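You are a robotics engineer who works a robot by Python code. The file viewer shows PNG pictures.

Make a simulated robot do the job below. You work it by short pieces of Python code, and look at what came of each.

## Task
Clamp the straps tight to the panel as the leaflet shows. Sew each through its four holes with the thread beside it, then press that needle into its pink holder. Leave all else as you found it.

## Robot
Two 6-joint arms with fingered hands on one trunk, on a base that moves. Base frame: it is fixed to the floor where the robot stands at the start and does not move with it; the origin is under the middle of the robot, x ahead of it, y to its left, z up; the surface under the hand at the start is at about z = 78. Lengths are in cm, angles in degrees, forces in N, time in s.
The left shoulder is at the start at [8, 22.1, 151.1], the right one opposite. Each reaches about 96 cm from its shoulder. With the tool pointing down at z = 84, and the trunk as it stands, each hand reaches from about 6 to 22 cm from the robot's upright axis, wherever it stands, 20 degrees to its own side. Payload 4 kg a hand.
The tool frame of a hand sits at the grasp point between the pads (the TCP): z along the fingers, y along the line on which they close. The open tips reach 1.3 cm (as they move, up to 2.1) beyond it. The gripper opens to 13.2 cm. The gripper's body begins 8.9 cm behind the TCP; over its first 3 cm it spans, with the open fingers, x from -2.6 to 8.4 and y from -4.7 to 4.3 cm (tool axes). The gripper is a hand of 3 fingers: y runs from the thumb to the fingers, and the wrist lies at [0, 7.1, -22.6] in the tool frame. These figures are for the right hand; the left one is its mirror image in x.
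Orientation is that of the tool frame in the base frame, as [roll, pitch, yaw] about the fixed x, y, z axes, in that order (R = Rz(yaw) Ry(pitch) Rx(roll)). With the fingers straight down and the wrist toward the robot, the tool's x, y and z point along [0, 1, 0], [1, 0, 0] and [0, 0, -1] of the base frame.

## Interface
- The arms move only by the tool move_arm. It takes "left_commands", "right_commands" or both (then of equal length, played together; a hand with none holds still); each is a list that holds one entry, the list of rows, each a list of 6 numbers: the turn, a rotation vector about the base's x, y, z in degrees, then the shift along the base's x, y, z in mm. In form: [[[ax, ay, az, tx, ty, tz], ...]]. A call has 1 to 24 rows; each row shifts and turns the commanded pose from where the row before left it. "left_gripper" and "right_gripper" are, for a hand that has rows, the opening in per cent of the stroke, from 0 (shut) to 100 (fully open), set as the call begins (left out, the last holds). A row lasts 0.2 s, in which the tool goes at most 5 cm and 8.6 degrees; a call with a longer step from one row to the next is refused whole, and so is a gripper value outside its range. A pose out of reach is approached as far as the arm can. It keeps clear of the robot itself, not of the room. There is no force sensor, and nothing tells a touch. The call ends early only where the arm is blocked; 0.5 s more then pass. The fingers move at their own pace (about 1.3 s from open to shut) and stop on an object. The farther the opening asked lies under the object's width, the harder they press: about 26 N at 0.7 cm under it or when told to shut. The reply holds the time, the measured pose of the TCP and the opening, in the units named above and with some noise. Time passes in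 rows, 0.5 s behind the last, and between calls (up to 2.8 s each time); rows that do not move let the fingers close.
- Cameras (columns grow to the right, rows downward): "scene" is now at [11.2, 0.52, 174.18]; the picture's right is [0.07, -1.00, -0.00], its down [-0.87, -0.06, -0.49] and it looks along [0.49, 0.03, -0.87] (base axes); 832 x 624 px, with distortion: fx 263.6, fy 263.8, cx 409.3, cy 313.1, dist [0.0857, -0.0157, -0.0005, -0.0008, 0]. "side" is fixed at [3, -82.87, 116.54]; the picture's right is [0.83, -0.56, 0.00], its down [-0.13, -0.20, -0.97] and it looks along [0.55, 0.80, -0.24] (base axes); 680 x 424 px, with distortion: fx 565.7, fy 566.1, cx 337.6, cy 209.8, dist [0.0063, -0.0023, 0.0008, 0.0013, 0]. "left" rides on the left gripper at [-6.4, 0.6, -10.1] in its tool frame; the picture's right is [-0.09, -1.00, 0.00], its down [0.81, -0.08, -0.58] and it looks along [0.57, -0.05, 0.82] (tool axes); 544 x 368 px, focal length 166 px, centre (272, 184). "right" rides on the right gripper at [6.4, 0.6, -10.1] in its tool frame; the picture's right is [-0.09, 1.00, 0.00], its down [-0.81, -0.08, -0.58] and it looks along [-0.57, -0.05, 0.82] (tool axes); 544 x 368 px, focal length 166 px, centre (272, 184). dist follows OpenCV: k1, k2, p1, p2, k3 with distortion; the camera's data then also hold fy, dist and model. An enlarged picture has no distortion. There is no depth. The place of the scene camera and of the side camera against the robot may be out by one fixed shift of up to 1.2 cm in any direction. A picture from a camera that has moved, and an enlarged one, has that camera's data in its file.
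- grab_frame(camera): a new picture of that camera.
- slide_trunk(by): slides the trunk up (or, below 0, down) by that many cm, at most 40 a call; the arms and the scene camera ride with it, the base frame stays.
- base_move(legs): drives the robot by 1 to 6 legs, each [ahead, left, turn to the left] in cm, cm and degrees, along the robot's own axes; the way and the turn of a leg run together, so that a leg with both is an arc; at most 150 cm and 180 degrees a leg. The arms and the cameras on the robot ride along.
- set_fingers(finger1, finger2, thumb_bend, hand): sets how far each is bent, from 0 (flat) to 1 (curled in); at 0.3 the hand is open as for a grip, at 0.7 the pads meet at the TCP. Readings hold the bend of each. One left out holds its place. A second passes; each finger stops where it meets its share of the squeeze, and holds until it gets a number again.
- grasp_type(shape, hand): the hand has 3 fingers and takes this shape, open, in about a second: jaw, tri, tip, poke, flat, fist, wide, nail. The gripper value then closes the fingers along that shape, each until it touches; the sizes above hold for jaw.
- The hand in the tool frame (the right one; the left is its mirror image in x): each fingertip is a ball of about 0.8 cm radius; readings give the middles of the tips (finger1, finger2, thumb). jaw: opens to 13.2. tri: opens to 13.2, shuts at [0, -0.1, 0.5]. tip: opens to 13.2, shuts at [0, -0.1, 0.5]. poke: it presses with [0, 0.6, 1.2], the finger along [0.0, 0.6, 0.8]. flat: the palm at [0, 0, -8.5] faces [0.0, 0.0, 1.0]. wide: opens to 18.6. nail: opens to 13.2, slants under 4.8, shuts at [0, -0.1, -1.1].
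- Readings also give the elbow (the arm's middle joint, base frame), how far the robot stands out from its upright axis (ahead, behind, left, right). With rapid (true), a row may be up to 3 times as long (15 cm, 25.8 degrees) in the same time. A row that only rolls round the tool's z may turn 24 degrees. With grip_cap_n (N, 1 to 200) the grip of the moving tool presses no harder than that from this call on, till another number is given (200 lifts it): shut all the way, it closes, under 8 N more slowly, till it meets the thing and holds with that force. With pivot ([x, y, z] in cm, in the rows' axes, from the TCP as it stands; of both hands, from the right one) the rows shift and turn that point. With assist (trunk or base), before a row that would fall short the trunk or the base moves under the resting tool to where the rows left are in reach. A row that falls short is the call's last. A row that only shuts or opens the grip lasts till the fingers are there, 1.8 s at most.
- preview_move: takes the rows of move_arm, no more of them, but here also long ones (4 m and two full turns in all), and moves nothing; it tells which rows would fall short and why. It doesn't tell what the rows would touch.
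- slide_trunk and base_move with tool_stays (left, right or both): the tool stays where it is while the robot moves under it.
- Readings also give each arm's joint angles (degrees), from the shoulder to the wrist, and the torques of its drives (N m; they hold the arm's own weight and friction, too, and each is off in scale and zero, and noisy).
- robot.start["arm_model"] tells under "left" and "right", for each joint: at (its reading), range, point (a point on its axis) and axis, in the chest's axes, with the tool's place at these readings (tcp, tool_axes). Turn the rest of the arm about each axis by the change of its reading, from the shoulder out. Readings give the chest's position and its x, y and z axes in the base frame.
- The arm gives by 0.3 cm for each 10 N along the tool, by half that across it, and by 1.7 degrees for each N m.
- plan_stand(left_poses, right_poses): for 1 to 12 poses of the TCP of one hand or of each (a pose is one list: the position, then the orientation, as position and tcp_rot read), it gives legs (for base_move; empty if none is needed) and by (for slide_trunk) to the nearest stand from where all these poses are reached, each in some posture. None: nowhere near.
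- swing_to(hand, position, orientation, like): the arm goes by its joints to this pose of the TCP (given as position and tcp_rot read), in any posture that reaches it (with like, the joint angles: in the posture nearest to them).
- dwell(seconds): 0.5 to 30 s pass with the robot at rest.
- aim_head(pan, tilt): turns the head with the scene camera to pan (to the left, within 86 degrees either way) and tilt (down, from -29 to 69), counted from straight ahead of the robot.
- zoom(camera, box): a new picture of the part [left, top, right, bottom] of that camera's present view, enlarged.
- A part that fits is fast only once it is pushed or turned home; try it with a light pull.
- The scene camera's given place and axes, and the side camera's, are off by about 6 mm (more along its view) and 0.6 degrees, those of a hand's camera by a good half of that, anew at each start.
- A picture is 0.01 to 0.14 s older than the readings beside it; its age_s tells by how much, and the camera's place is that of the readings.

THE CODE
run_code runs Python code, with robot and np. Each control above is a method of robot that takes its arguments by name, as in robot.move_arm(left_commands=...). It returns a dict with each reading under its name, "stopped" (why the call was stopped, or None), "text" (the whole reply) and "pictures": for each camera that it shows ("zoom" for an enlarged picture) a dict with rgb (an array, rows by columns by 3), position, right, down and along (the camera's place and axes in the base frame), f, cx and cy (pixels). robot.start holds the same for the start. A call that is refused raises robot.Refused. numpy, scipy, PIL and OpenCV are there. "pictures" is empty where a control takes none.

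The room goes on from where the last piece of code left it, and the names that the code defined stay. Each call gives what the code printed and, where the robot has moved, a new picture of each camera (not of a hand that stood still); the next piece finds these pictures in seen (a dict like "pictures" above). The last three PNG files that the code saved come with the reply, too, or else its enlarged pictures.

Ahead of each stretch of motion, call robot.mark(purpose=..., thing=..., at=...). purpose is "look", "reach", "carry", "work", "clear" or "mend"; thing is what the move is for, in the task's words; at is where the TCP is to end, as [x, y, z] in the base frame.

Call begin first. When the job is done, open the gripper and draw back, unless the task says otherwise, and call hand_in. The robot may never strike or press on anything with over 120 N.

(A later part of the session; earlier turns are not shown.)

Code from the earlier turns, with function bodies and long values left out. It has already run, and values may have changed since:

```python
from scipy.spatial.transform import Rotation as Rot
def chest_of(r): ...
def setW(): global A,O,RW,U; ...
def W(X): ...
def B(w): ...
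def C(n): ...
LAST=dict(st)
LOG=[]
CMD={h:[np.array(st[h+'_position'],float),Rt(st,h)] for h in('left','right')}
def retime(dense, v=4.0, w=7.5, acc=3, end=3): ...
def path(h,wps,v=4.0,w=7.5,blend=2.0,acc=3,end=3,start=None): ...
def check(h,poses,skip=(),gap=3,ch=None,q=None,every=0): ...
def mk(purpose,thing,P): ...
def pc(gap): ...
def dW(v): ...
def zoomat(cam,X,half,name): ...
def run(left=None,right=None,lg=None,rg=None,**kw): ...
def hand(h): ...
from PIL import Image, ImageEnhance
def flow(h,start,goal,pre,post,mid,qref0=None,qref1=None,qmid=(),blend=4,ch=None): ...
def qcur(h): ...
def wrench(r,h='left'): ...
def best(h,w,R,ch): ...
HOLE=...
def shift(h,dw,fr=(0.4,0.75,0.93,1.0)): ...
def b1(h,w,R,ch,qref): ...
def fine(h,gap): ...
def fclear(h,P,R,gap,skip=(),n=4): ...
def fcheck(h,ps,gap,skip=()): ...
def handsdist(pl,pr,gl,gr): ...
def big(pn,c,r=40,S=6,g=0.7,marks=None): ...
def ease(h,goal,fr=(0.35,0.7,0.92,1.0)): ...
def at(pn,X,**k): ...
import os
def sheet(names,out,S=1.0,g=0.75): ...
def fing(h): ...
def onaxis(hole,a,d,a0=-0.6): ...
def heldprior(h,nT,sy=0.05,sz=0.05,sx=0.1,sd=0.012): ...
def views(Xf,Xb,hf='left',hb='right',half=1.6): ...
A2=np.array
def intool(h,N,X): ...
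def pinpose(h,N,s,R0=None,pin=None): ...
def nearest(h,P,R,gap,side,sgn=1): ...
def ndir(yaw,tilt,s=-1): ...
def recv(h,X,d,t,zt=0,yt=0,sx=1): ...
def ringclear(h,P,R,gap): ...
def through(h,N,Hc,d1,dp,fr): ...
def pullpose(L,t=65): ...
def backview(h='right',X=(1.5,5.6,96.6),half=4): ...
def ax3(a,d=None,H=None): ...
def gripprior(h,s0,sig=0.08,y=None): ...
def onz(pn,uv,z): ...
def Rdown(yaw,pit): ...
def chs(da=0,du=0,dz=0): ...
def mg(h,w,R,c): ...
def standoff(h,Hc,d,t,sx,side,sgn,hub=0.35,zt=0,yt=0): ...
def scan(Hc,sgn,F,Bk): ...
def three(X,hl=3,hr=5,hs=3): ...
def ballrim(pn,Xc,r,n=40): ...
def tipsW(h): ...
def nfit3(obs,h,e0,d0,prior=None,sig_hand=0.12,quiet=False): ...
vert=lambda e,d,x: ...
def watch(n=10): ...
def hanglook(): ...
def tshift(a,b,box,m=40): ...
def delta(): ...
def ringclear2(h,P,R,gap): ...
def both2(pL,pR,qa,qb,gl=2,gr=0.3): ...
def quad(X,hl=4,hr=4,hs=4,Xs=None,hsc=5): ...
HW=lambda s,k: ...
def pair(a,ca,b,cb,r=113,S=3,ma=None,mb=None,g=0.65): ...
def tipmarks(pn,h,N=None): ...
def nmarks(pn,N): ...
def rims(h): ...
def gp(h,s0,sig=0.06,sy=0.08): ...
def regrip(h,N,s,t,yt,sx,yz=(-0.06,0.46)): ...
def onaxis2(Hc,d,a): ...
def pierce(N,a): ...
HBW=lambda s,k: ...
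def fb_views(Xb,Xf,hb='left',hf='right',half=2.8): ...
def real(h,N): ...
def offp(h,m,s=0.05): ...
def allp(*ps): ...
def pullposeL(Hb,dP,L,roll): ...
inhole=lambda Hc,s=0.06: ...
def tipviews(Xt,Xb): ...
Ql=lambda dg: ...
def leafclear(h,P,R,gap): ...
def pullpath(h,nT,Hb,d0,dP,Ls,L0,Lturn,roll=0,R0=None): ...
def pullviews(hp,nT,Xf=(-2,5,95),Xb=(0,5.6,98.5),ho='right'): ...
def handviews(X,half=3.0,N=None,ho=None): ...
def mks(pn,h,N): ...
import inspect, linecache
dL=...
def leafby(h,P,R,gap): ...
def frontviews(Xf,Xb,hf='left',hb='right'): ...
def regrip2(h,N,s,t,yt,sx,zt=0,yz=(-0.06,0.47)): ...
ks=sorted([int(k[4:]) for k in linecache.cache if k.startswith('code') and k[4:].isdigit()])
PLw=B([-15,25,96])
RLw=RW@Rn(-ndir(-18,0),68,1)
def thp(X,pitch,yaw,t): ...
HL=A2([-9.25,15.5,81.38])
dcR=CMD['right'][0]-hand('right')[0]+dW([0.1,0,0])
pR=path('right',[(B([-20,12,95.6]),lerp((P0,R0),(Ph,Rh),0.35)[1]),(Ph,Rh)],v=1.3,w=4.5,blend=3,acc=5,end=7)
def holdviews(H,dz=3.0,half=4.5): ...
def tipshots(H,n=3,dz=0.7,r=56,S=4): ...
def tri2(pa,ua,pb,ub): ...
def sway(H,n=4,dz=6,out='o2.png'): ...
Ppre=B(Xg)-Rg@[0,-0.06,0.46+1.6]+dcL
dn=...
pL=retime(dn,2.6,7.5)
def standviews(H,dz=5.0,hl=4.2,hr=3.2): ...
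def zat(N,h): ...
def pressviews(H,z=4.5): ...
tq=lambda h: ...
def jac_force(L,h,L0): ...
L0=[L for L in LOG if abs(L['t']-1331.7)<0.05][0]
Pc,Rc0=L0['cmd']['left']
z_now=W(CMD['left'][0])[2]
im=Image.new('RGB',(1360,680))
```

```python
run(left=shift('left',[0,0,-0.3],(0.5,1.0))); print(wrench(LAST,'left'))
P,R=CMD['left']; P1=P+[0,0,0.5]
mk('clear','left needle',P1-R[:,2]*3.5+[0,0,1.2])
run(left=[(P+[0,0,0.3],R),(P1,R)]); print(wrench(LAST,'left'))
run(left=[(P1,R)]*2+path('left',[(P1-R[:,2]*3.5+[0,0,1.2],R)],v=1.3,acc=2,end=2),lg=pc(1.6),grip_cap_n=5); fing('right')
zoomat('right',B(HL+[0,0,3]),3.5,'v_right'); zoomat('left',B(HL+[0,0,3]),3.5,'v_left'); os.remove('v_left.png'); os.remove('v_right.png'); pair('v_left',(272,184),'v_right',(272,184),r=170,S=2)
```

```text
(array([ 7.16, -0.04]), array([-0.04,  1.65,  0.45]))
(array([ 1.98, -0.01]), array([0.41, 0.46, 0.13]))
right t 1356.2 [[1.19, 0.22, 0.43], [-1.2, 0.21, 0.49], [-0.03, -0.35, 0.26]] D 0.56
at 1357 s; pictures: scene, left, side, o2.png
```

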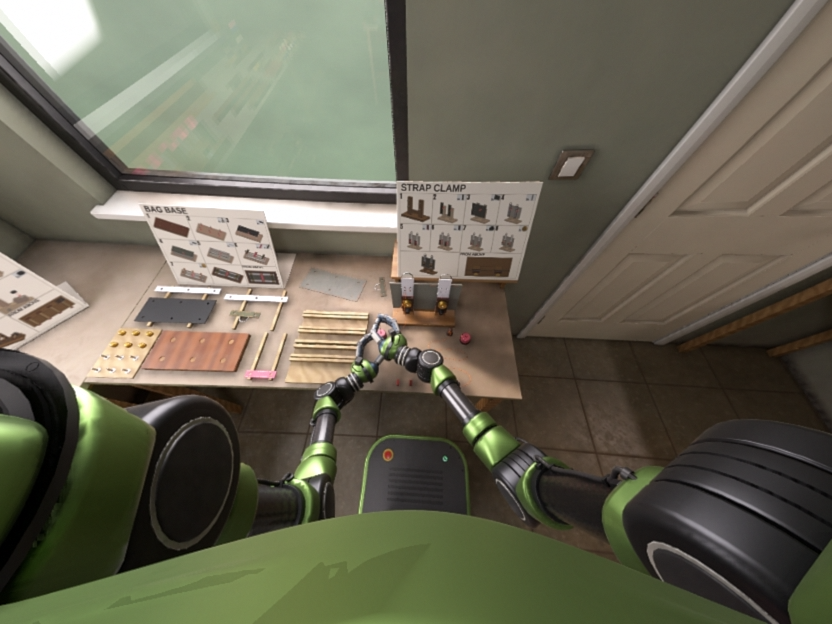

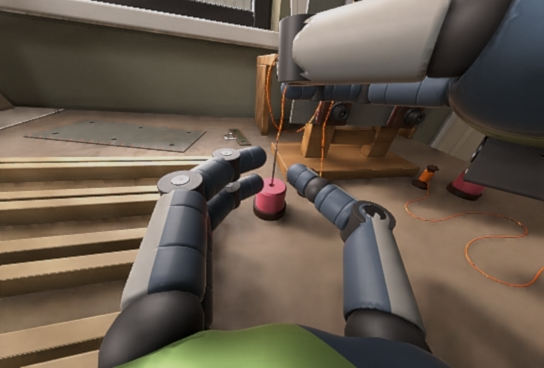

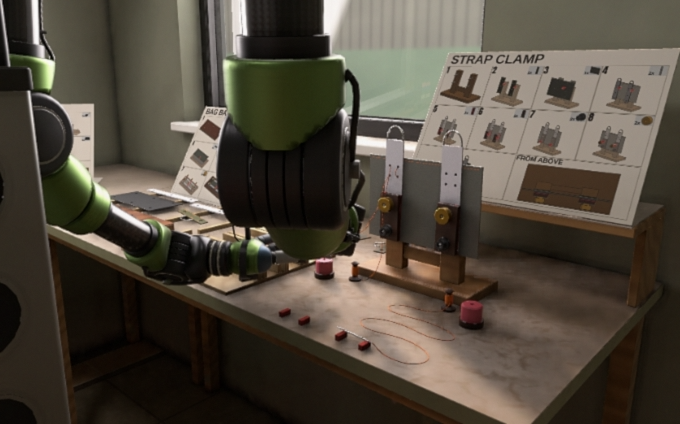

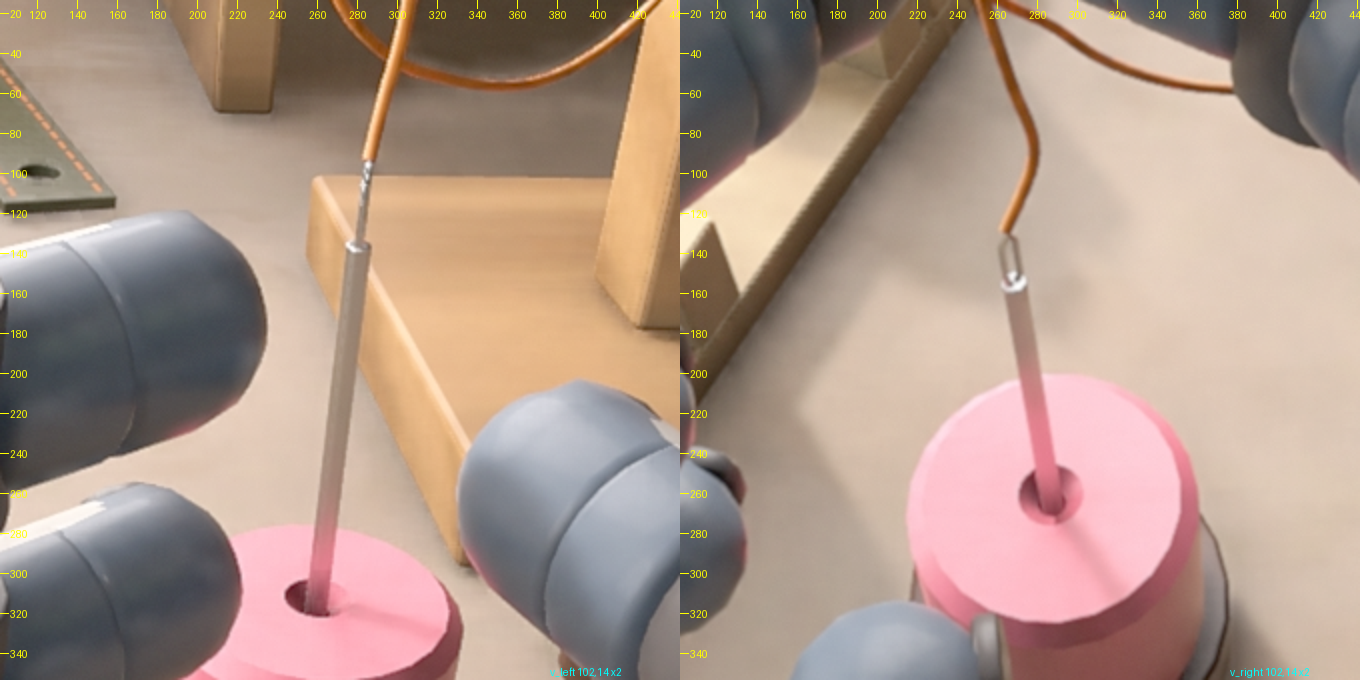

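```python
ey=tri2('v_left',(286,93.5),'v_right',(265,130)); fu=tri2('v_left',(259,312),'v_right',(286.5,260.5)); print(ey,fu,'depth',7.2-(ey[0]-fu[0])[2])
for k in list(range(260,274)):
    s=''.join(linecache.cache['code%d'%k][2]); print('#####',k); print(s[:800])
```

```text
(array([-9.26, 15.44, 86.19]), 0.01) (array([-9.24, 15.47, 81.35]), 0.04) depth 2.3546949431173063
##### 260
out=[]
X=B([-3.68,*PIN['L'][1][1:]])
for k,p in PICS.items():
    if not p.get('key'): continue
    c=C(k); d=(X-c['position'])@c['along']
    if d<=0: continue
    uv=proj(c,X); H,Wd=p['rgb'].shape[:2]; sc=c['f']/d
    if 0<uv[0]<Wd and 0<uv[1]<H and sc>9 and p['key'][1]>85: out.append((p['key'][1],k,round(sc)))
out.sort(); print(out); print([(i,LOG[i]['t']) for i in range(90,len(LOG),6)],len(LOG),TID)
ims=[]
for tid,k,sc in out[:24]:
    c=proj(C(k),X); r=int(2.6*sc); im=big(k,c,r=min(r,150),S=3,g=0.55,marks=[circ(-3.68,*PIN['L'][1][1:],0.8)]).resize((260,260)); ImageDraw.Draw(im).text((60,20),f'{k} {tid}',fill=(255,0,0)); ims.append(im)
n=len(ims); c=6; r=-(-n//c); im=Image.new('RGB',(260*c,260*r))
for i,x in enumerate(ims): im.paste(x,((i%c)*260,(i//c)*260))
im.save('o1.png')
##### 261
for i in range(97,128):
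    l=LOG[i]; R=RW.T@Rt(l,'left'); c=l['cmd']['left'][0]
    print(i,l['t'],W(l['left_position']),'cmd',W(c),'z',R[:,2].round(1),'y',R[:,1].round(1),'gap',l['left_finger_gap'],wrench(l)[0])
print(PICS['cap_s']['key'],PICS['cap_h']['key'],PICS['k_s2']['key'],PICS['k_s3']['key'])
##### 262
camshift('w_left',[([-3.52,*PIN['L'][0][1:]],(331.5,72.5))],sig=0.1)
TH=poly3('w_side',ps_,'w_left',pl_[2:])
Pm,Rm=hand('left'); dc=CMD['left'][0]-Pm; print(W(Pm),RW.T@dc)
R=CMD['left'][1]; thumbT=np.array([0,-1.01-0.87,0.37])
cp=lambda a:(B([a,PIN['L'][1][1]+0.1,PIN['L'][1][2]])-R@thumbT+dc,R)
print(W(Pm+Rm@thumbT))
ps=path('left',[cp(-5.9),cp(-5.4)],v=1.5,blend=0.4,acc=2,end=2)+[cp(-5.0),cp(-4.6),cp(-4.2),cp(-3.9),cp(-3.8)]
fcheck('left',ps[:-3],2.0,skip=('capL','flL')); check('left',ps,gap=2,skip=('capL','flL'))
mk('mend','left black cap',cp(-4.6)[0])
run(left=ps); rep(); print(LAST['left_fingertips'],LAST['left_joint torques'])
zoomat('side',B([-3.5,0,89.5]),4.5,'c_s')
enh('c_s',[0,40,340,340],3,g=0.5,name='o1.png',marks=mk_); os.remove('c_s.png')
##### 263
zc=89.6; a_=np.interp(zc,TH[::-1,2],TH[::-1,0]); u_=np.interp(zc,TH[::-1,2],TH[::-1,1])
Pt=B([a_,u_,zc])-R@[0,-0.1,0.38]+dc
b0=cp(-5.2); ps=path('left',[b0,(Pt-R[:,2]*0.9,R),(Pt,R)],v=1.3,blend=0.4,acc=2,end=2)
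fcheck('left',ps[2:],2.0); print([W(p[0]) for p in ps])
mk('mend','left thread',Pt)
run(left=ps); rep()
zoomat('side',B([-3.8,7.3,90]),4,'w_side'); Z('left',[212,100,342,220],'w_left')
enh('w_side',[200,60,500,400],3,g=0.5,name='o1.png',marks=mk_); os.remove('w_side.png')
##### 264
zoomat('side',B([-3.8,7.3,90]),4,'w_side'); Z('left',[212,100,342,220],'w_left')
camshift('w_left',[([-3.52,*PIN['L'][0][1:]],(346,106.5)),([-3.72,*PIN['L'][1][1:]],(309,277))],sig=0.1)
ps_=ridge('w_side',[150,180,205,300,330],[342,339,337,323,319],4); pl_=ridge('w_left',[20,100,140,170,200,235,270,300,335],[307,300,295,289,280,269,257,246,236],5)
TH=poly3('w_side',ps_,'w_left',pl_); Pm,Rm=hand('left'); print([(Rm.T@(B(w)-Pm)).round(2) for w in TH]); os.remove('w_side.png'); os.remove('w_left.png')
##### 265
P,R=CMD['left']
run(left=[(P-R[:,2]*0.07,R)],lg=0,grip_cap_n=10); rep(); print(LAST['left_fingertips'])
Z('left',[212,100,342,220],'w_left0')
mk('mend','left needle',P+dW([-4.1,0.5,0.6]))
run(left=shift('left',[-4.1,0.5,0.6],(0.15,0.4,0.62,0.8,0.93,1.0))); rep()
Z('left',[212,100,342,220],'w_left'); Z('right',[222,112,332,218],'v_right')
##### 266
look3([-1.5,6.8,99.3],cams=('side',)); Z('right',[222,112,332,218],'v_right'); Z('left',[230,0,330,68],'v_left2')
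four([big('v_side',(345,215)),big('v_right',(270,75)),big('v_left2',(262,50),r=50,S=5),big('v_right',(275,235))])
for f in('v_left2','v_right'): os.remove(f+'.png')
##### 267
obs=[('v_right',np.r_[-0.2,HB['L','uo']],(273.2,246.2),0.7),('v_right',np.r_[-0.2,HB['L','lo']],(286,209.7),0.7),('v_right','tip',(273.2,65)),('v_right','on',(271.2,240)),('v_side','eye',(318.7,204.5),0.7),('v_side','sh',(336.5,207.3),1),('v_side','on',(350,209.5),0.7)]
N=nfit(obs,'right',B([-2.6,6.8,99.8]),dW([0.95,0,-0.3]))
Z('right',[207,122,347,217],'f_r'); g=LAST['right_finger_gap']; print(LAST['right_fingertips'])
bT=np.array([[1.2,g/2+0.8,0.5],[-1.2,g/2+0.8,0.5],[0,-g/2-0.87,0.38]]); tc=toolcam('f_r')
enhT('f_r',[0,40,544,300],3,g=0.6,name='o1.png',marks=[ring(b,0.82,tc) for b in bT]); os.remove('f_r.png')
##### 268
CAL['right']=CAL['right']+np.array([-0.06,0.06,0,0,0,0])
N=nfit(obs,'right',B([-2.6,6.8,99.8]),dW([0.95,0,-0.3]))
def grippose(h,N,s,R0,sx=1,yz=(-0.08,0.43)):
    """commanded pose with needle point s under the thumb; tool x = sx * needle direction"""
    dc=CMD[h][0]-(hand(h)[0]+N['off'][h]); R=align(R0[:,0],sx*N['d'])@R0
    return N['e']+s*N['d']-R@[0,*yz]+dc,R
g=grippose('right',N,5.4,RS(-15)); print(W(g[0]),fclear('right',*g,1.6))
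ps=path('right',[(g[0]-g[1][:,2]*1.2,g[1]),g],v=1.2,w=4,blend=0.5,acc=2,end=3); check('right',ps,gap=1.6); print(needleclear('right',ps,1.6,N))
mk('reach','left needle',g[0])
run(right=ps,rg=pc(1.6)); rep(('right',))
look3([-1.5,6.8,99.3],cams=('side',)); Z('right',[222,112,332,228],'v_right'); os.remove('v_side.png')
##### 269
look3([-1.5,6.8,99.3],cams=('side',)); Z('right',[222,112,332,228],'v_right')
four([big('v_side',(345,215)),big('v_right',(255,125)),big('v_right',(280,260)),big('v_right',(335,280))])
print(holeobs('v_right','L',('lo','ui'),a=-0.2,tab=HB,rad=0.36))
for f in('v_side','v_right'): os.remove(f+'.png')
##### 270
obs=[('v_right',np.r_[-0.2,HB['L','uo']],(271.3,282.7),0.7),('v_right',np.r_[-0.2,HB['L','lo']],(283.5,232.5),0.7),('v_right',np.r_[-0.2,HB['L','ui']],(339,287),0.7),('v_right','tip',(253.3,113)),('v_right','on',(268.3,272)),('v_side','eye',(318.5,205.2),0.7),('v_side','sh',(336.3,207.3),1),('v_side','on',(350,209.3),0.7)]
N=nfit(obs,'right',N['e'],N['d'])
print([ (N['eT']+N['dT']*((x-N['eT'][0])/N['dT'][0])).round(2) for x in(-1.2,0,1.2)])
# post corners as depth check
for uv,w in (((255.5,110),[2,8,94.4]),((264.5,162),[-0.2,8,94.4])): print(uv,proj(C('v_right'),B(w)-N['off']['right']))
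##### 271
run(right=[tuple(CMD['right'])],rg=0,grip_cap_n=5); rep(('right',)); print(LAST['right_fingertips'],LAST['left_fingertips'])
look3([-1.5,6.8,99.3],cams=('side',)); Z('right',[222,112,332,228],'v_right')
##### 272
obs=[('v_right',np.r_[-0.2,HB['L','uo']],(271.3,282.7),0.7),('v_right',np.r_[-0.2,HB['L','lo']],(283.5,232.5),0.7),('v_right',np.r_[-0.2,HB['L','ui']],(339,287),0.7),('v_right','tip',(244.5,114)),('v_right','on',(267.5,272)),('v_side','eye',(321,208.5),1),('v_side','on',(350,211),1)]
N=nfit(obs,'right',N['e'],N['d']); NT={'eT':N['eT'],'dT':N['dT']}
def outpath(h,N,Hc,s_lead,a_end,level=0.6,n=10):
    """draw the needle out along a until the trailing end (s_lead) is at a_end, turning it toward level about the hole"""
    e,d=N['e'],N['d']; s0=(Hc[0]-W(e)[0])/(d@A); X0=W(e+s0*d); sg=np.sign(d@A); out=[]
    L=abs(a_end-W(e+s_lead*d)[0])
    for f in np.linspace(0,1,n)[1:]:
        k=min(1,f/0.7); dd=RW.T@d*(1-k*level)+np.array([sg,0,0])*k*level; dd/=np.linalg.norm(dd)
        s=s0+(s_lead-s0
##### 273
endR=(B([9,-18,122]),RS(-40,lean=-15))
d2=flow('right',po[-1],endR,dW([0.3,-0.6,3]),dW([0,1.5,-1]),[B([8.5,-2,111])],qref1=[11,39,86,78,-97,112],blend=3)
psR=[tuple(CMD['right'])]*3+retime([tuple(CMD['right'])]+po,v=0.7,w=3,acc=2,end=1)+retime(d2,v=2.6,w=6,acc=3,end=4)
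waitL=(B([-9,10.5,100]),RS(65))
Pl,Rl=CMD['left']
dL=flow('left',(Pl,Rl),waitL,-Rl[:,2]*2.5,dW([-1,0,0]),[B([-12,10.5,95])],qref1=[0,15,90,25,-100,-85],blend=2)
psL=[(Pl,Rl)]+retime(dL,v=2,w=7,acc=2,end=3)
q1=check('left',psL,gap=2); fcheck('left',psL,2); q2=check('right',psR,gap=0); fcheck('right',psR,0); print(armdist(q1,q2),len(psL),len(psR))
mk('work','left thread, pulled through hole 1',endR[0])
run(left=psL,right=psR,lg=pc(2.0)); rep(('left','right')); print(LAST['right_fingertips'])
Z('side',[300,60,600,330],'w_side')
at 1357 s; pictures: none, as the robot has not moved
```

```python
kk=[k for k in ks if 'needle' in ''.join(linecache.cache['code%d'%k][2]) and 'mk(' in ''.join(linecache.cache['code%d'%k][2])]; print(kk[:12])
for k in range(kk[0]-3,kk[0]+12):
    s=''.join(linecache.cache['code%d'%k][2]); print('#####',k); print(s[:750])
prev=None
for L in LOG:
    if 380<L['t']<640:
        for h in('left','right'):
            f=np.array(L[h+'_fingertips']); D=round((f[0,1]+f[1,1])/2-f[2,1],2)
            if D<2.0: print(h[0],L['t'],D,end=' | ')
```

```text
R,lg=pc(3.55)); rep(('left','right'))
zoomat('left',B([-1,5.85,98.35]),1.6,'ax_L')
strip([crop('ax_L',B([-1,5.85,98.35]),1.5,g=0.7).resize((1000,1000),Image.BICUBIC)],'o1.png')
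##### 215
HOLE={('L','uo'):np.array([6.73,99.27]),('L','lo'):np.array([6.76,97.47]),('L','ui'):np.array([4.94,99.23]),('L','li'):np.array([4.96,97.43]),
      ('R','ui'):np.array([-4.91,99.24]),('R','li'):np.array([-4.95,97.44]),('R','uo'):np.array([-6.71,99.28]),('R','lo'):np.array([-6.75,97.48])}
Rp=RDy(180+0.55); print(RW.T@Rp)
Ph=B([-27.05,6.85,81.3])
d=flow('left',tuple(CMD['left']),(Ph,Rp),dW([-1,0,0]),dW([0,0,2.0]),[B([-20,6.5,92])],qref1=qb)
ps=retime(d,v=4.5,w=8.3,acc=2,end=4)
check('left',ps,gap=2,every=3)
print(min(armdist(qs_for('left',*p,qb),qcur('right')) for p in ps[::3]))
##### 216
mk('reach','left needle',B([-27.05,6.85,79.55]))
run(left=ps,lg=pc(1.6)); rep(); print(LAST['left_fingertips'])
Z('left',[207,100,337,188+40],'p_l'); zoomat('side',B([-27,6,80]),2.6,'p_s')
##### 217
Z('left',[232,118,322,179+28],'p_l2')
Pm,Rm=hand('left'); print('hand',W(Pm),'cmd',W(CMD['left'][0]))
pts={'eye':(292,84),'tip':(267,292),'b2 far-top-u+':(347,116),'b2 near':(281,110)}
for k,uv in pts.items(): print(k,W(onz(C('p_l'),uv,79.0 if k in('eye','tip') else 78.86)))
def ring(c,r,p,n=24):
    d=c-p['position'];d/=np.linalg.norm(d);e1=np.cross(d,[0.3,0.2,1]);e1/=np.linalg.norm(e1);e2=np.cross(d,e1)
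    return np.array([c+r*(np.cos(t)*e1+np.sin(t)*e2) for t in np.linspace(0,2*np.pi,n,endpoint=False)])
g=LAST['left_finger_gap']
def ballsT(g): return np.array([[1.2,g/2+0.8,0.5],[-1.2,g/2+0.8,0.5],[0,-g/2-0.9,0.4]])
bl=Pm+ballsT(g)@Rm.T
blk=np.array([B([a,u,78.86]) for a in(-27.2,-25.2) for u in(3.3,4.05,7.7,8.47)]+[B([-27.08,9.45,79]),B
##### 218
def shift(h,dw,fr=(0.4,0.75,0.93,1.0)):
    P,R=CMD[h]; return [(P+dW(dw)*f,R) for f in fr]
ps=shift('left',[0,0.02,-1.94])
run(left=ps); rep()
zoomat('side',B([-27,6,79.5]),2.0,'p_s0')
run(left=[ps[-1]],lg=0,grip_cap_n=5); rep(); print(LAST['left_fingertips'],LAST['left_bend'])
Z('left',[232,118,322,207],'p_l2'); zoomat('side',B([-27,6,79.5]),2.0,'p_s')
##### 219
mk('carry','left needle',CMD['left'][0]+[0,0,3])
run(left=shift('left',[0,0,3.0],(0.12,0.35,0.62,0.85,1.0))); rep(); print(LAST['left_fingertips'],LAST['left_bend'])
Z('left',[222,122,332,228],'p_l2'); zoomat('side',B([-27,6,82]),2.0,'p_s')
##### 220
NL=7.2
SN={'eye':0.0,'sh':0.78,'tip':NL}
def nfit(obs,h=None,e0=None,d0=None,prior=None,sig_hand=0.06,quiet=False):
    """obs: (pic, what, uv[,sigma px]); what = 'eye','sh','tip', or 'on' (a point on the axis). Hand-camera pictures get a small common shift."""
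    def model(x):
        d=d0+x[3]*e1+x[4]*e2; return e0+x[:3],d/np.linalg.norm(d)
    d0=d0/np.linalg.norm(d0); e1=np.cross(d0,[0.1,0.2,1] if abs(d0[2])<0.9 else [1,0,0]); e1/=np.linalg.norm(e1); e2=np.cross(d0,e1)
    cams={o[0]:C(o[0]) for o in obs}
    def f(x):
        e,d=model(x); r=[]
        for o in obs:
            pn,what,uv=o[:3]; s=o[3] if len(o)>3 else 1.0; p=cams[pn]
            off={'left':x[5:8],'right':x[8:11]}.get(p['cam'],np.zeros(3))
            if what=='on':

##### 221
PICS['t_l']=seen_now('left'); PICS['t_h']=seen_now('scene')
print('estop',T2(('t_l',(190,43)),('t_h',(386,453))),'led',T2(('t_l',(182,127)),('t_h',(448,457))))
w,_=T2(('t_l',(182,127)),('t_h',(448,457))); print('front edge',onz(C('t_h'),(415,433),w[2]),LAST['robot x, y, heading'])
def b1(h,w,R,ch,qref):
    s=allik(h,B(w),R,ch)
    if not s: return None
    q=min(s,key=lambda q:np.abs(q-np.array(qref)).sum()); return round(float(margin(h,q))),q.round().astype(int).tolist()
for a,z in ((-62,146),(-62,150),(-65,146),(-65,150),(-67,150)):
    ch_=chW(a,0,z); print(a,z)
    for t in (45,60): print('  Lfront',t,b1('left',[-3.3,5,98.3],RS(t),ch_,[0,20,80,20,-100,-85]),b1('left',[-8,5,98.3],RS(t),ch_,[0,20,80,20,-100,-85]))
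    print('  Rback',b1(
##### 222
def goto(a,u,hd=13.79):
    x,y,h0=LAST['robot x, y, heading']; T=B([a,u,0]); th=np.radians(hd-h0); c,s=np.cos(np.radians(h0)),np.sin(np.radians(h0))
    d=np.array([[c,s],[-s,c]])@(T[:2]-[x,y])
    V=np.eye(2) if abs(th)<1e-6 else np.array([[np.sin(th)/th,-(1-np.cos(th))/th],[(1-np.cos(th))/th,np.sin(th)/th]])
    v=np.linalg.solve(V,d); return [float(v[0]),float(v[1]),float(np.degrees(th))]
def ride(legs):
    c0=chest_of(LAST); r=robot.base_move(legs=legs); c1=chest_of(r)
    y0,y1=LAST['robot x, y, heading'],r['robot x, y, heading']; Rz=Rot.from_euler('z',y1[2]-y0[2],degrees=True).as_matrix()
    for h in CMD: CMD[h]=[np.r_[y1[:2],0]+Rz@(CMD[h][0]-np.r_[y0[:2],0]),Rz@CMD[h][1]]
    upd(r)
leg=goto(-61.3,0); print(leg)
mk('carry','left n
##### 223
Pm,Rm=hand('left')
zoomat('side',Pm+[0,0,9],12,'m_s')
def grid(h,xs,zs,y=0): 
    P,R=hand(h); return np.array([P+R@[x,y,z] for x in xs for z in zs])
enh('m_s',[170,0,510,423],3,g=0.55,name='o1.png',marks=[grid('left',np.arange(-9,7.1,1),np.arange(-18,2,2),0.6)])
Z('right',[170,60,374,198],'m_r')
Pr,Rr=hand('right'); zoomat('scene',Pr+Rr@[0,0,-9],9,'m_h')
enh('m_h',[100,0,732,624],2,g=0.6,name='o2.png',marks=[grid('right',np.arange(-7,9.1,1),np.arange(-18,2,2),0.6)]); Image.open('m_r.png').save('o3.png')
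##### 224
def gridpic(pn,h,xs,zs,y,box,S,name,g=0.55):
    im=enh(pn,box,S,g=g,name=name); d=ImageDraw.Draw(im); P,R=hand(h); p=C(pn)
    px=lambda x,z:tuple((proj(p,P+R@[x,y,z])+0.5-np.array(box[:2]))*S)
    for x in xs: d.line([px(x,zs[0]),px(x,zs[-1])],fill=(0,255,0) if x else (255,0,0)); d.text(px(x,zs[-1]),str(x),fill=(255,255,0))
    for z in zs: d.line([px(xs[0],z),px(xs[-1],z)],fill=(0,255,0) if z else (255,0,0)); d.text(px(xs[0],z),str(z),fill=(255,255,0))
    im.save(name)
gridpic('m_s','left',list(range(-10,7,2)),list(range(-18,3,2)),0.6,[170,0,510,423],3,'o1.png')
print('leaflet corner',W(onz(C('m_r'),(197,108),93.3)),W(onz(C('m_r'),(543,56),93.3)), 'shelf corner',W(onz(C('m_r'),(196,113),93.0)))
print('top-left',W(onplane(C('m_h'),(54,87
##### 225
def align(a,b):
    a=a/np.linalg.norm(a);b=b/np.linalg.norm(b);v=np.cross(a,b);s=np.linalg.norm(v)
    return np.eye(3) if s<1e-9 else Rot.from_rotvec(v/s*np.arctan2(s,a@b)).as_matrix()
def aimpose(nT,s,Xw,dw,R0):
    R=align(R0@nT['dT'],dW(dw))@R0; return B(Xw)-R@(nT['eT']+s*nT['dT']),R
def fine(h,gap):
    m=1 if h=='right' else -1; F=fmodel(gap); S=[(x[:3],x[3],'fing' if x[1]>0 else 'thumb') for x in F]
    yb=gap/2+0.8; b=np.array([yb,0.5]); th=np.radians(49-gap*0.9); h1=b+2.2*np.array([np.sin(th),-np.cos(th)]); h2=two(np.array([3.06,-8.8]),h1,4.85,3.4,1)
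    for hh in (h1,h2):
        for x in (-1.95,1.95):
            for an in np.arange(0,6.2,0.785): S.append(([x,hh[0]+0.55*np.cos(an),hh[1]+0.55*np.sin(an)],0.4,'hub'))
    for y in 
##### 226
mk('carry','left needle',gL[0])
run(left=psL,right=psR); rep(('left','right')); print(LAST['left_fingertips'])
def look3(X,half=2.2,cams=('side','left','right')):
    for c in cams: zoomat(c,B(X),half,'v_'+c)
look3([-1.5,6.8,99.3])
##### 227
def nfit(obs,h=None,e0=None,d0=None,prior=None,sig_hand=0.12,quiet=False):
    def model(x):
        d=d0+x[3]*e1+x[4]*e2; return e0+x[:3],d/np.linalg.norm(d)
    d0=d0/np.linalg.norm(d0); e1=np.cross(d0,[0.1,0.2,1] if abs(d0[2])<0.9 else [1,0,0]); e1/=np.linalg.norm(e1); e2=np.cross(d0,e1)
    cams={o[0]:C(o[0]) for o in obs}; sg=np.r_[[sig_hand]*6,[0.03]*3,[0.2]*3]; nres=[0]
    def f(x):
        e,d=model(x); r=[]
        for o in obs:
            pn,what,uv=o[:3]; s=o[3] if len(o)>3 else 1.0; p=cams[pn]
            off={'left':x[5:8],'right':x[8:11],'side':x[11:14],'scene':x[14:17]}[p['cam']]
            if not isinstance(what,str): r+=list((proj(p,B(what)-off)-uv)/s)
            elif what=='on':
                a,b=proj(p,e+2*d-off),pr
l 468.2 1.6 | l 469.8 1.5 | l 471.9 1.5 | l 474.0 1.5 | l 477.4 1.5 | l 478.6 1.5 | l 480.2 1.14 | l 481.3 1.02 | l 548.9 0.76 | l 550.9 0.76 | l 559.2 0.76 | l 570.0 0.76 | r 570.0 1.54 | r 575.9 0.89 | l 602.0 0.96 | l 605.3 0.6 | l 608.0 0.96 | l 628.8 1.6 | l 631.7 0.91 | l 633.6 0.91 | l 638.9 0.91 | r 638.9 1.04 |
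at 1357 s; pictures: none, as the robot has not moved
```

```python
ch=chest_of(LAST)
dN=A2([1.,0,0]); eye=A2([-16,-5,97.])
for tL,tR in((45,-45),(55,-55),(60,-60),(50,-70),(40,-80),(65,-70),(70,-75)):
    Pl,Rl=recv('left',eye+1.25*dN,dN,tL,0,0,1); Pq,Rq=recv('right',eye+4.28*dN,dN,tR,0,0,1)
    print(tL,tR,[handsdist((Pl,Rl),(Pq,Rq),g,-0.2) for g in(-0.3,0.5,1.6)],b1('left',W(Pl),Rl,ch,[0,0,100,25,-95,-86]),b1('right',W(Pq),Rq,ch,[-10,0,100,80,-85,90]))
Xn=B([-25.5,-5.9,79]); zoomat('side',Xn,2.6,'p_s'); zoomat('scene',Xn,4,'p_h'); os.remove('p_s.png'); os.remove('p_h.png')
im=Image.new('RGB',(1360,680)); im.paste(big('p_s',(340,212),r=170,S=2),(0,0)); im.paste(at('p_h',Xn,r=113,S=3),(680,0)); im.save('o1.png')
```

```text
45 -45 [(np.float64(-0.5), 'hub', 'thumb'), (np.float64(-0.5), 'hub', 'thumb'), (np.float64(-0.5), 'hub', 'thumb')] (5, [-23, 8, 103, 5, -110, -65]) (18, [6, 6, 89, 86, -97, 94])
55 -55 [(np.float64(-0.3), 'fing', 'fing'), (np.float64(-0.2), 'hub', 'thumb'), (np.float64(-0.2), 'hub', 'thumb')] (12, [-18, 5, 103, 15, -103, -68]) (16, [9, 7, 81, 95, -99, 89])
60 -60 [(np.float64(-0.2), 'hub', 'thumb'), (np.float64(-0.2), 'hub', 'thumb'), (np.float64(-0.2), 'hub', 'thumb')] (15, [-16, 4, 102, 20, -100, -69]) (15, [9, 8, 77, 99, -100, 86])
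50 -70 [(np.float64(-0.2), 'hub', 'thumb'), (np.float64(-0.2), 'hub', 'thumb'), (np.float64(-0.2), 'hub', 'thumb')] (9, [-20, 7, 103, 10, -106, -66]) (11, [10, 10, 67, 108, -104, 81])
40 -80 [(np.float64(-0.2), 'hub', 'thumb'), (np.float64(-0.2), 'hub', 'thumb'), (np.float64(-0.2), 'hub', 'thumb')] (2, [-25, 9, 103, 0, -113, -65]) (6, [10, 13, 55, 116, -109, 75])
65 -70 [(np.float64(-0.1), 'fing', 'fing'), (np.float64(0.0), 'hub', 'thumb'), (np.float64(0.1), 'hub', 'thumb')] (18, [-14, 3, 101, 24, -97, -71]) (11, [10, 10, 67, 108, -104, 81])
70 -75 [(np.float64(-0.1), 'fing', 'fing'), (np.float64(0.1), 'fing', 'thumb'), (np.float64(0.1), 'fing', 'thumb')] (21, [-12, 3, 99, 29, -94, -74]) (9, [10, 11, 61, 112, -106, 78])
at 1360 s; pictures: o1.png
```

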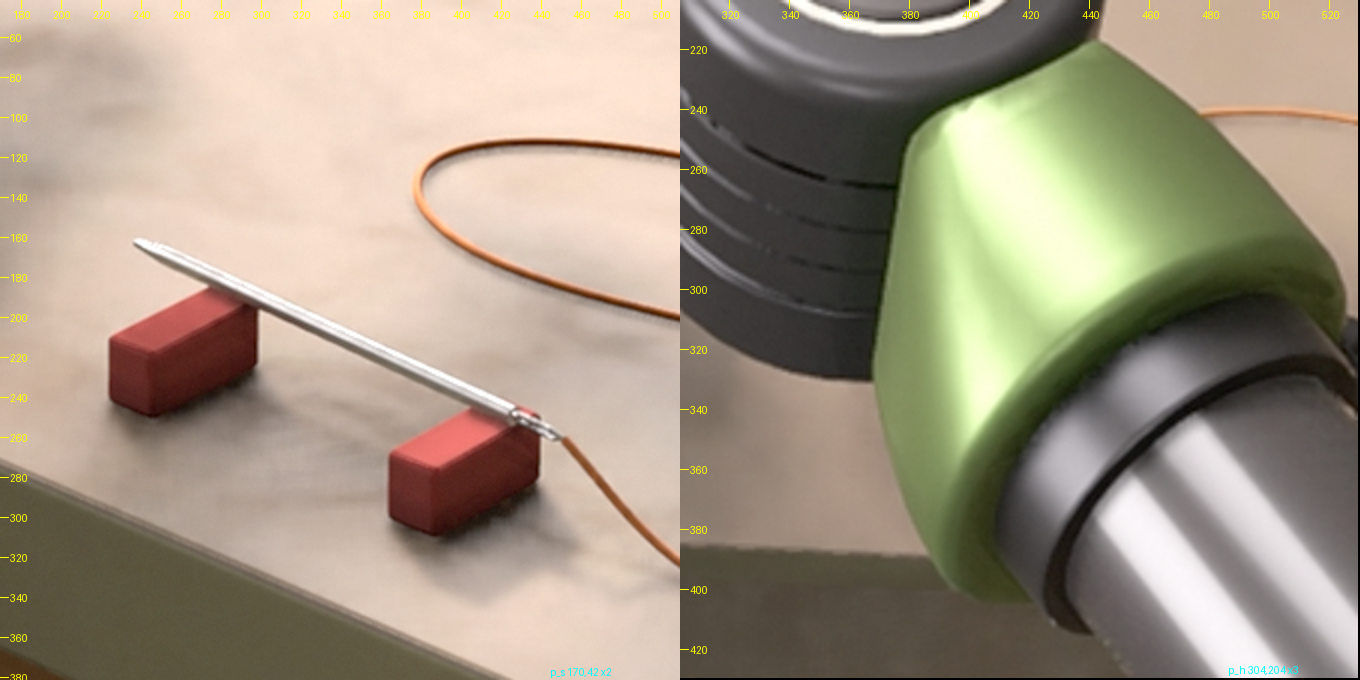

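```python
def handsdist2(pl,pr,gl,gr):
    a=fine('left',gl);b=fine('right',gr);Xa=pl[0]+a[0]@pl[1].T;Xb=pr[0]+b[0]@pr[1].T
    fx=lambda F:np.where(A2(F[2])=='hub',0.33,np.where(F[1]==0.85,0.8,F[1]))
    D=np.linalg.norm(Xa[:,None]-Xb[None],axis=2)-fx(a)[:,None]-fx(b)[None]; i,j=np.unravel_index(D.argmin(),D.shape); return round(float(D[i,j]),2),a[2][i],b[2][j]
for tL,tR in((50,-55),(55,-60),(60,-65),(65,-70),(75,-70)):
    for yt in(-5,0,5):
        Pl,Rl=recv('left',eye+1.22*dN,dN,tL,0,yt,1); Pq,Rq=recv('right',eye+4.28*dN,dN,tR,0,0,1)
        print(tL,tR,yt,[handsdist2((Pl,Rl),(Pq,Rq),g,-0.3) for g in(-0.6,-0.2,1.6)])
print('other way round (right hand on the left-low side)')
for tL,tR,sx in((70,0,-1),(80,10,-1),(60,-10,-1),(50,-20,-1),(45,-35,-1),(45,-45,-1)):
    Pl,Rl=recv('left',eye+1.22*dN,dN,tL,0,0,1); Pq,Rq=recv('right',eye+4.28*dN,dN,tR,0,0,sx); print(tL,tR,[handsdist2((Pl,Rl),(Pq,Rq),g,-0.3) for g in(-0.6,-0.2,1.6)])
```

```text
50 -55 -5 [(-0.41, 'fing', 'fing'), (-0.32, 'hub', 'thumb'), (-0.42, 'hub', 'thumb')]
50 -55 0 [(-0.31, 'fing', 'fing'), (-0.17, 'fing', 'fing'), (-0.12, 'hub', 'thumb')]
50 -55 5 [(-0.21, 'fing', 'fing'), (-0.06, 'fing', 'fing'), (0.15, 'hub', 'thumb')]
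55 -60 -5 [(-0.36, 'fing', 'fing'), (-0.36, 'hub', 'thumb'), (-0.44, 'hub', 'thumb')]
55 -60 0 [(-0.25, 'fing', 'fing'), (-0.11, 'hub', 'thumb'), (-0.1, 'hub', 'thumb')]
55 -60 5 [(-0.15, 'fing', 'fing'), (0.02, 'fing', 'fing'), (0.16, 'hub', 'thumb')]
60 -65 -5 [(-0.31, 'fing', 'fing'), (-0.29, 'hub', 'thumb'), (-0.34, 'hub', 'thumb')]
60 -65 0 [(-0.2, 'fing', 'fing'), (-0.09, 'hub', 'thumb'), (-0.09, 'hub', 'thumb')]
60 -65 5 [(-0.09, 'fing', 'fing'), (0.08, 'fing', 'fing'), (0.21, 'hub', 'thumb')]
65 -70 -5 [(-0.27, 'fing', 'fing'), (-0.1, 'fing', 'fing'), (-0.07, 'hub', 'thumb')]
65 -70 0 [(-0.15, 'fing', 'fing'), (0.02, 'fing', 'fing'), (0.16, 'fing', 'thumb')]
65 -70 5 [(-0.04, 'fing', 'fing'), (0.14, 'fing', 'fing'), (0.34, 'fing', 'thumb')]
75 -70 -5 [(-0.23, 'fing', 'fing'), (-0.06, 'fing', 'fing'), (0.02, 'fing', 'thumb')]
75 -70 0 [(-0.12, 'fing', 'fing'), (0.06, 'fing', 'fing'), (0.18, 'fing', 'thumb')]
75 -70 5 [(-0.0, 'fing', 'fing'), (0.15, 'thumb', 'fing'), (0.29, 'thumb', 'fing')]
other way round (right hand on the left-low side)
70 0 [(-1.43, 'fing', 'fing'), (-1.41, 'fing', 'fing'), (-1.42, 'fing', 'fing')]
80 10 [(-1.43, 'fing', 'fing'), (-1.41, 'fing', 'fing'), (-1.42, 'fing', 'fing')]
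60 -10 [(-1.43, 'fing', 'fing'), (-1.41, 'fing', 'fing'), (-1.42, 'fing', 'fing')]
50 -20 [(-1.43, 'fing', 'fing'), (-1.41, 'fing', 'fing'), (-1.42, 'fing', 'fing')]
45 -35 [(-1.41, 'fing', 'fing'), (-1.37, 'fing', 'fing'), (-1.43, 'fing', 'fing')]
45 -45 [(-1.23, 'fing', 'fing'), (-1.24, 'fing', 'fing'), (-1.32, 'fing', 'fing')]
at 1360 s; pictures: none, as the robot has not moved
```

```python
eR=A2([-25.73,-9.5,79.0]); tR_=A2([-25.21,-2.28,79.0]); dRn=(tR_-eR)/np.linalg.norm(tR_-eR)
print(W(onz(C('p_s'),(450.5,260),79.0)),W(onz(C('p_s'),(235.5,161.5),79.0)))
Rpk=RW@A2([dRn,np.cross([0,0,-1],dRn),[0,0,-1]]).T; Ppk=B(eR+4.22*dRn)-Rpk@[0,-0.06,0.45]; print(W(Ppk),best('right',W(Ppk),Rpk,ch),fclear('right',Ppk,Rpk,1.6))
P,R=CMD['right']; dcR=P-hand('right')[0]; Ppre=Ppk+[0,0,1.9]+dcR
dn=flow('right',(P,R),(Ppre,Rpk),-R[:,2]*3.0+[0,0,0.5],A2([0,0,2.5]),[B([-20,5,92])],qref1=[-10,-10,90,20,-70,40],blend=4)
pR=[(P,R)]*3+retime(dn,3.2,7.5); check('right',pR,gap=1.6,every=3)
PLw,RLw=recv('left',[-14.8,1.0,100.5],dN,62,0,4,1)
Pl,Rl=CMD['left']; dL=flow('left',(Pl,Rl),(PLw,RLw),dW([-1.5,1.5,0.8]),dW([0,2.5,1.0]),[B([-17,20,94])],qref1=[-10,2,102,22,-98,-72],blend=5)
pL=[(Pl,Rl)]*8+retime(dL,3.0,7.5); check('left',pL,gap=1.6,every=4); fcheck('left',pL,1.6); both2(pL,pR,qcur('left'),qcur('right'),1.6,1.6)
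```

```text
Traceback (most recent call last):
  File "code654", line 2, in <module>
    print(W(onz(C('p_s'),(450.5,260),79.0)),W(onz(C('p_s'),(235.5,161.5),79.0)))
            ~~~^^^^^^^^^^^^^^^^^^^^^^^^^^^
  File "code463", line 6, in onz
    o,d=ray(C(pn),uv); return W(o+d*(z-o[2])/d[2])
            ~^^^^
  File "code19", line 12, in C
    def C(n): return cor(PICS[n])
                         ~~~~^^^
TypeError: unhashable type: 'dict'
at 1360 s; pictures: none, as the robot has not moved
```

```python
print(onz('p_s',(450.5,260),79.0),onz('p_s',(235.5,161.5),79.0))
Rpk=RW@A2([dRn,np.cross([0,0,-1],dRn),[0,0,-1]]).T; Ppk=B(eR+4.22*dRn)-Rpk@[0,-0.06,0.45]; print(W(Ppk),best('right',W(Ppk),Rpk,ch),fclear('right',Ppk,Rpk,1.6))
P,R=CMD['right']; dcR=P-hand('right')[0]; Ppre=Ppk+[0,0,1.9]+dcR
dn=flow('right',(P,R),(Ppre,Rpk),-R[:,2]*3.0+[0,0,0.5],A2([0,0,2.5]),[B([-20,5,92])],qref1=[-10,-10,90,20,-70,40],blend=4)
pR=[(P,R)]*3+retime(dn,3.2,7.5); check('right',pR,gap=1.6,every=3)
PLw,RLw=recv('left',[-14.8,1.0,100.5],dN,62,0,4,1)
Pl,Rl=CMD['left']; dL=flow('left',(Pl,Rl),(PLw,RLw),dW([-1.5,1.5,0.8]),dW([0,2.5,1.0]),[B([-17,20,94])],qref1=[-10,2,102,22,-98,-72],blend=5)
pL=[(Pl,Rl)]*8+retime(dL,3.0,7.5); check('left',pL,gap=1.6,every=4); fcheck('left',pL,1.6); both2(pL,pR,qcur('left'),qcur('right'),1.6,1.6)
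```

```text
[-25.65  -9.42  79.  ] [-25.18  -2.21  79.  ]
[-25.37  -5.3   79.45] None [(-0.0, 'table', 'fing'), (10.8, 'nutR', 'wrist'), (11.1, 'holdR', 'hub'), (11.2, 'sR', 'wrist')]
Traceback (most recent call last):
  File "code655", line 4, in <module>
    dn=flow('right',(P,R),(Ppre,Rpk),-R[:,2]*3.0+[0,0,0.5],A2([0,0,2.5]),[B([-20,5,92])],qref1=[-10,-10,90,20,-70,40],blend=4)
  File "code136", line 7, in flow
    qa=qs_for(h,Pa,Rs,qref0 if qref0 is not None else LAST[h+'_joint angles'][:0] or qcur(h),ch); qb=qs_for(h,Pb,Rg,qref1 if qref1 is not None else qa,ch)
                                                                                                     ~~~~~~^^^^^^^^^^^^^^^^^^^^^^^^^^^^^^^^^^^^^^^^^^^^^^^
  File "code135", line 4, in qs_for
    return min(sol,key=lambda q:np.abs(q-np.array(qref)).sum())
ValueError: min() iterable argument is empty
at 1360 s; pictures: none, as the robot has not moved
```

```python
def pickR(sgn,roll=0):
    x=dRn*sgn; R_=RW@A2([x,np.cross([0,0,-1],x),[0,0,-1]]).T; return R_@Rot.from_euler('x',roll,degrees=True).as_matrix()
for h in('right','left'):
    for sgn in(1,-1):
        for roll in(0,8,-8):
            for dz in(0,-8,8):
                ch2=(ch[0]+[0,0,dz],ch[1]); R_=pickR(sgn,roll); print(h,'x=%+d u'%sgn,'roll',roll,'dz',dz,best(h,W(B(eR+4*dRn)-R_@[0,0,0.45]),R_,ch2))
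```

```text
right x=+1 u roll 0 dz 0 None
right x=+1 u roll 0 dz -8 None
right x=+1 u roll 0 dz 8 [(9, [-24, 6, 65, 18, -106, 27]), (2, [-24, 6, 65, -162, 106, -153])]
right x=+1 u roll 8 dz 0 None
right x=+1 u roll 8 dz -8 None
right x=+1 u roll 8 dz 8 [(5, [-22, 12, 54, 20, -110, 25]), (4, [-22, 12, 54, -160, 110, -155])]
right x=+1 u roll -8 dz 0 [(1, [-26, -3, 90, 17, -114, 34]), (0, [-26, -3, 90, -163, 115, -146])]
right x=+1 u roll -8 dz -8 None
right x=+1 u roll -8 dz 8 [(14, [-26, 0, 72, 16, -101, 30])]
right x=-1 u roll 0 dz 0 [(45, [-38, -16, 101, -31, -57, -127]), (15, [-38, -16, 101, 149, 57, 53])]
right x=-1 u roll 0 dz -8 [(32, [-38, -17, 115, -28, -69, -134]), (12, [-38, -17, 115, 152, 69, 46])]
right x=-1 u roll 0 dz 8 [(54, [-38, -12, 84, -37, -46, -118]), (21, [-38, -12, 84, 143, 46, 62])]
right x=-1 u roll 8 dz 0 [(46, [-43, -19, 101, -42, -54, -116]), (26, [-43, -19, 101, 138, 54, 64])]
right x=-1 u roll 8 dz -8 [(31, [-43, -21, 116, -37, -64, -125]), (21, [-43, -21, 116, 143, 64, 55])]
right x=-1 u roll 8 dz 8 [(51, [-43, -15, 84, -51, -45, -103]), (35, [-43, -15, 84, 129, 45, 77])]
right x=-1 u roll -8 dz 0 [(36, [-34, -13, 99, -22, -62, -136]), (6, [-34, -13, 99, 158, 62, 44])]
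right x=-1 u roll -8 dz -8 [(31, [-34, -13, 113, -20, -75, -141]), (4, [-34, -13, 113, 160, 75, 39])]
right x=-1 u roll -8 dz 8 [(42, [-34, -9, 82, -25, -50, -130]), (9, [-34, -9, 82, 155, 50, 50])]
left x=+1 u roll 0 dz 0 None
left x=+1 u roll 0 dz -8 None
left x=+1 u roll 0 dz 8 [(16, [-39, 19, 46, 22, -99, 32]), (6, [-39, 19, 46, -158, 99, -148])]
left x=+1 u roll 8 dz 0 None
left x=+1 u roll 8 dz -8 None
left x=+1 u roll 8 dz 8 [(17, [-37, 30, 26, 24, -98, 27]), (8, [-37, 30, 26, -156, 98, -153])]
left x=+1 u roll -8 dz 0 [(4, [-42, 8, 77, 20, -111, 40]), (4, [-42, 8, 77, -160, 111, -140])]
left x=+1 u roll -8 dz -8 None
left x=+1 u roll -8 dz 8 [(19, [-42, 13, 57, 19, -96, 35]), (3, [-42, 13, 57, -161, 96, -145])]
left x=-1 u roll 0 dz 0 [(50, [-53, -5, 90, -33, -61, -122]), (17, [-53, -5, 90, 147, 61, 58])]
left x=-1 u roll 0 dz -8 [(42, [-53, -5, 105, -30, -73, -129]), (14, [-53, -5, 105, 150, 73, 51])]
left x=-1 u roll 0 dz 8 [(54, [-53, -1, 72, -39, -50, -112]), (23, [-53, -1, 72, 141, 50, 68])]
left x=-1 u roll 8 dz 0 [(50, [-57, -7, 91, -44, -59, -112]), (28, [-57, -7, 91, 136, 59, 68])]
left x=-1 u roll 8 dz -8 [(41, [-57, -8, 106, -39, -69, -122]), (23, [-57, -8, 106, 141, 69, 58])]
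left x=-1 u roll 8 dz 8 [(50, [-57, -3, 72, -51, -49, -99]), (35, [-57, -3, 72, 129, 49, 81])]
left x=-1 u roll -8 dz 0 [(43, [-49, -1, 88, -24, -65, -129]), (8, [-49, -1, 88, 156, 65, 51])]
left x=-1 u roll -8 dz -8 [(37, [-49, -2, 102, -22, -77, -135]), (6, [-49, -2, 102, 158, 77, 45])]
left x=-1 u roll -8 dz 8 [(50, [-49, 2, 70, -28, -52, -122]), (12, [-49, 3, 70, 152, 52, 58])]
at 1360 s; pictures: none, as the robot has not moved
```

```python
HR=lambda k:A2([-0.6,*HOLE[('R',k)]])
def m_(d): return d*A2([1,-1,1])
poses={'pick':('right',(Ppk,Rpk)),
 'L p1 start':('left',recv('left',HR('uo')-7*ndir(3,5,1),ndir(3,5,1),38,0,2,1)),
 'L p1 end':('left',recv('left',HR('uo')-2.35*ndir(4,7,1),ndir(4,7,1),38,0,2,1)),
 'L p3 start':('left',recv('left',HR('ui')-7*ndir(3,5,1),ndir(3,5,1),38,0,2,1)),
 'L p3 end':('left',recv('left',HR('ui')-2.35*ndir(4,7,1),ndir(4,7,1),38,0,2,1)),
 'R back':('right',recv('right',HR('uo')+2.3*ndir(4,7,1),ndir(4,7,1),-52,0,-4,1)),
 'L p4 start':('left',recv('left',HR('lo')+7*ndir(-2,5,1),ndir(-2,5,1),24,0,0,-1)),
 'L p4 end':('left',recv('left',HR('lo')+2.4*ndir(-5.5,7,1),ndir(-5.5,7,1),29,0,0,-1)),
 'R front':('right',recv('right',HR('lo')-2.3*ndir(-5.5,7,1),ndir(-5.5,7,1),-60,0,-5,-1)),
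 'L ho':('left',recv('left',[-14.8,-5,97.5],dN,62,0,4,1)),'R ho':('right',recv('right',[-11.7,-5,97.5],dN,-68,0,0,1))}
for n,(h,(P_,R_)) in poses.items():
    print(n,[(lambda s:max(s) if s else None)(best(h,W(P_),R_,(ch[0]+[0,0,dz],ch[1]))) for dz in(0,5,8)])
```

```text
pick [None, (3, [-24, 4, 72, 19, -112, 30]), (9, [-24, 6, 64, 19, -106, 28])]
L p1 start [(7, [-26, 18, 94, -5, -108, -64]), (15, [-26, 16, 88, -5, -100, -63]), (20, [-26, 16, 84, -5, -95, -63])]
L p1 end [(11, [-24, 23, 87, -6, -104, -65]), (19, [-24, 22, 81, -6, -96, -64]), (23, [-24, 21, 76, -6, -92, -64])]
L p3 start [(7, [-24, 17, 96, -5, -108, -66]), (14, [-24, 15, 90, -5, -101, -65]), (19, [-24, 15, 86, -5, -96, -65])]
L p3 end [(11, [-22, 22, 89, -6, -104, -67]), (18, [-22, 21, 83, -5, -97, -66]), (23, [-22, 20, 78, -5, -92, -66])]
R back [(11, [7, 33, 49, 90, -104, 72]), (11, [7, 39, 30, 86, -104, 58]), None]
L p4 start [(36, [-13, 38, 53, 63, -79, 92]), (39, [-13, 40, 41, 65, -74, 83]), (26, [-13, 44, 28, 68, -71, 74])]
L p4 end [(32, [-12, 30, 65, 68, -83, 90]), (35, [-12, 31, 55, 70, -80, 82]), (38, [-12, 33, 46, 71, -77, 76])]
R front [(23, [1, 13, 90, 19, -92, -88]), (31, [1, 13, 83, 19, -84, -90]), (36, [1, 13, 77, 20, -79, -92])]
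L ho [(18, [-15, 3, 103, 21, -97, -73]), (26, [-15, 2, 96, 21, -89, -76]), (30, [-15, 2, 91, 21, -85, -77])]
R ho [(12, [10, 9, 70, 106, -103, 83]), (10, [10, 13, 56, 104, -105, 73]), (8, [10, 17, 45, 102, -107, 65])]
at 1360 s; pictures: none, as the robot has not moved
```

```python
P,R=CMD['right']; Pb_=P-R[:,2]*3.2+[0,0,0.4]; print(handsdist(tuple(CMD['left']),(Pb_,R),1.6,1.6))
mk('clear','left thread',Pb_+[0,0,9])
run(right=[(P,R)]*3+path('right',[(Pb_,R)],v=1.3,acc=2,end=2),rg=pc(1.6))
zoomat('left',B(HL+[0,0,5]),7,'v_left'); zoomat('right',B(HL+[0,0,5]),7,'v_right'); os.remove('v_left.png'); os.remove('v_right.png'); sheet(['v_left','v_right'],'o1.png')
```

```text
(np.float64(4.9), 'cam', 'thumb')
at 1363 s; pictures: scene, right, side, o1.png
```

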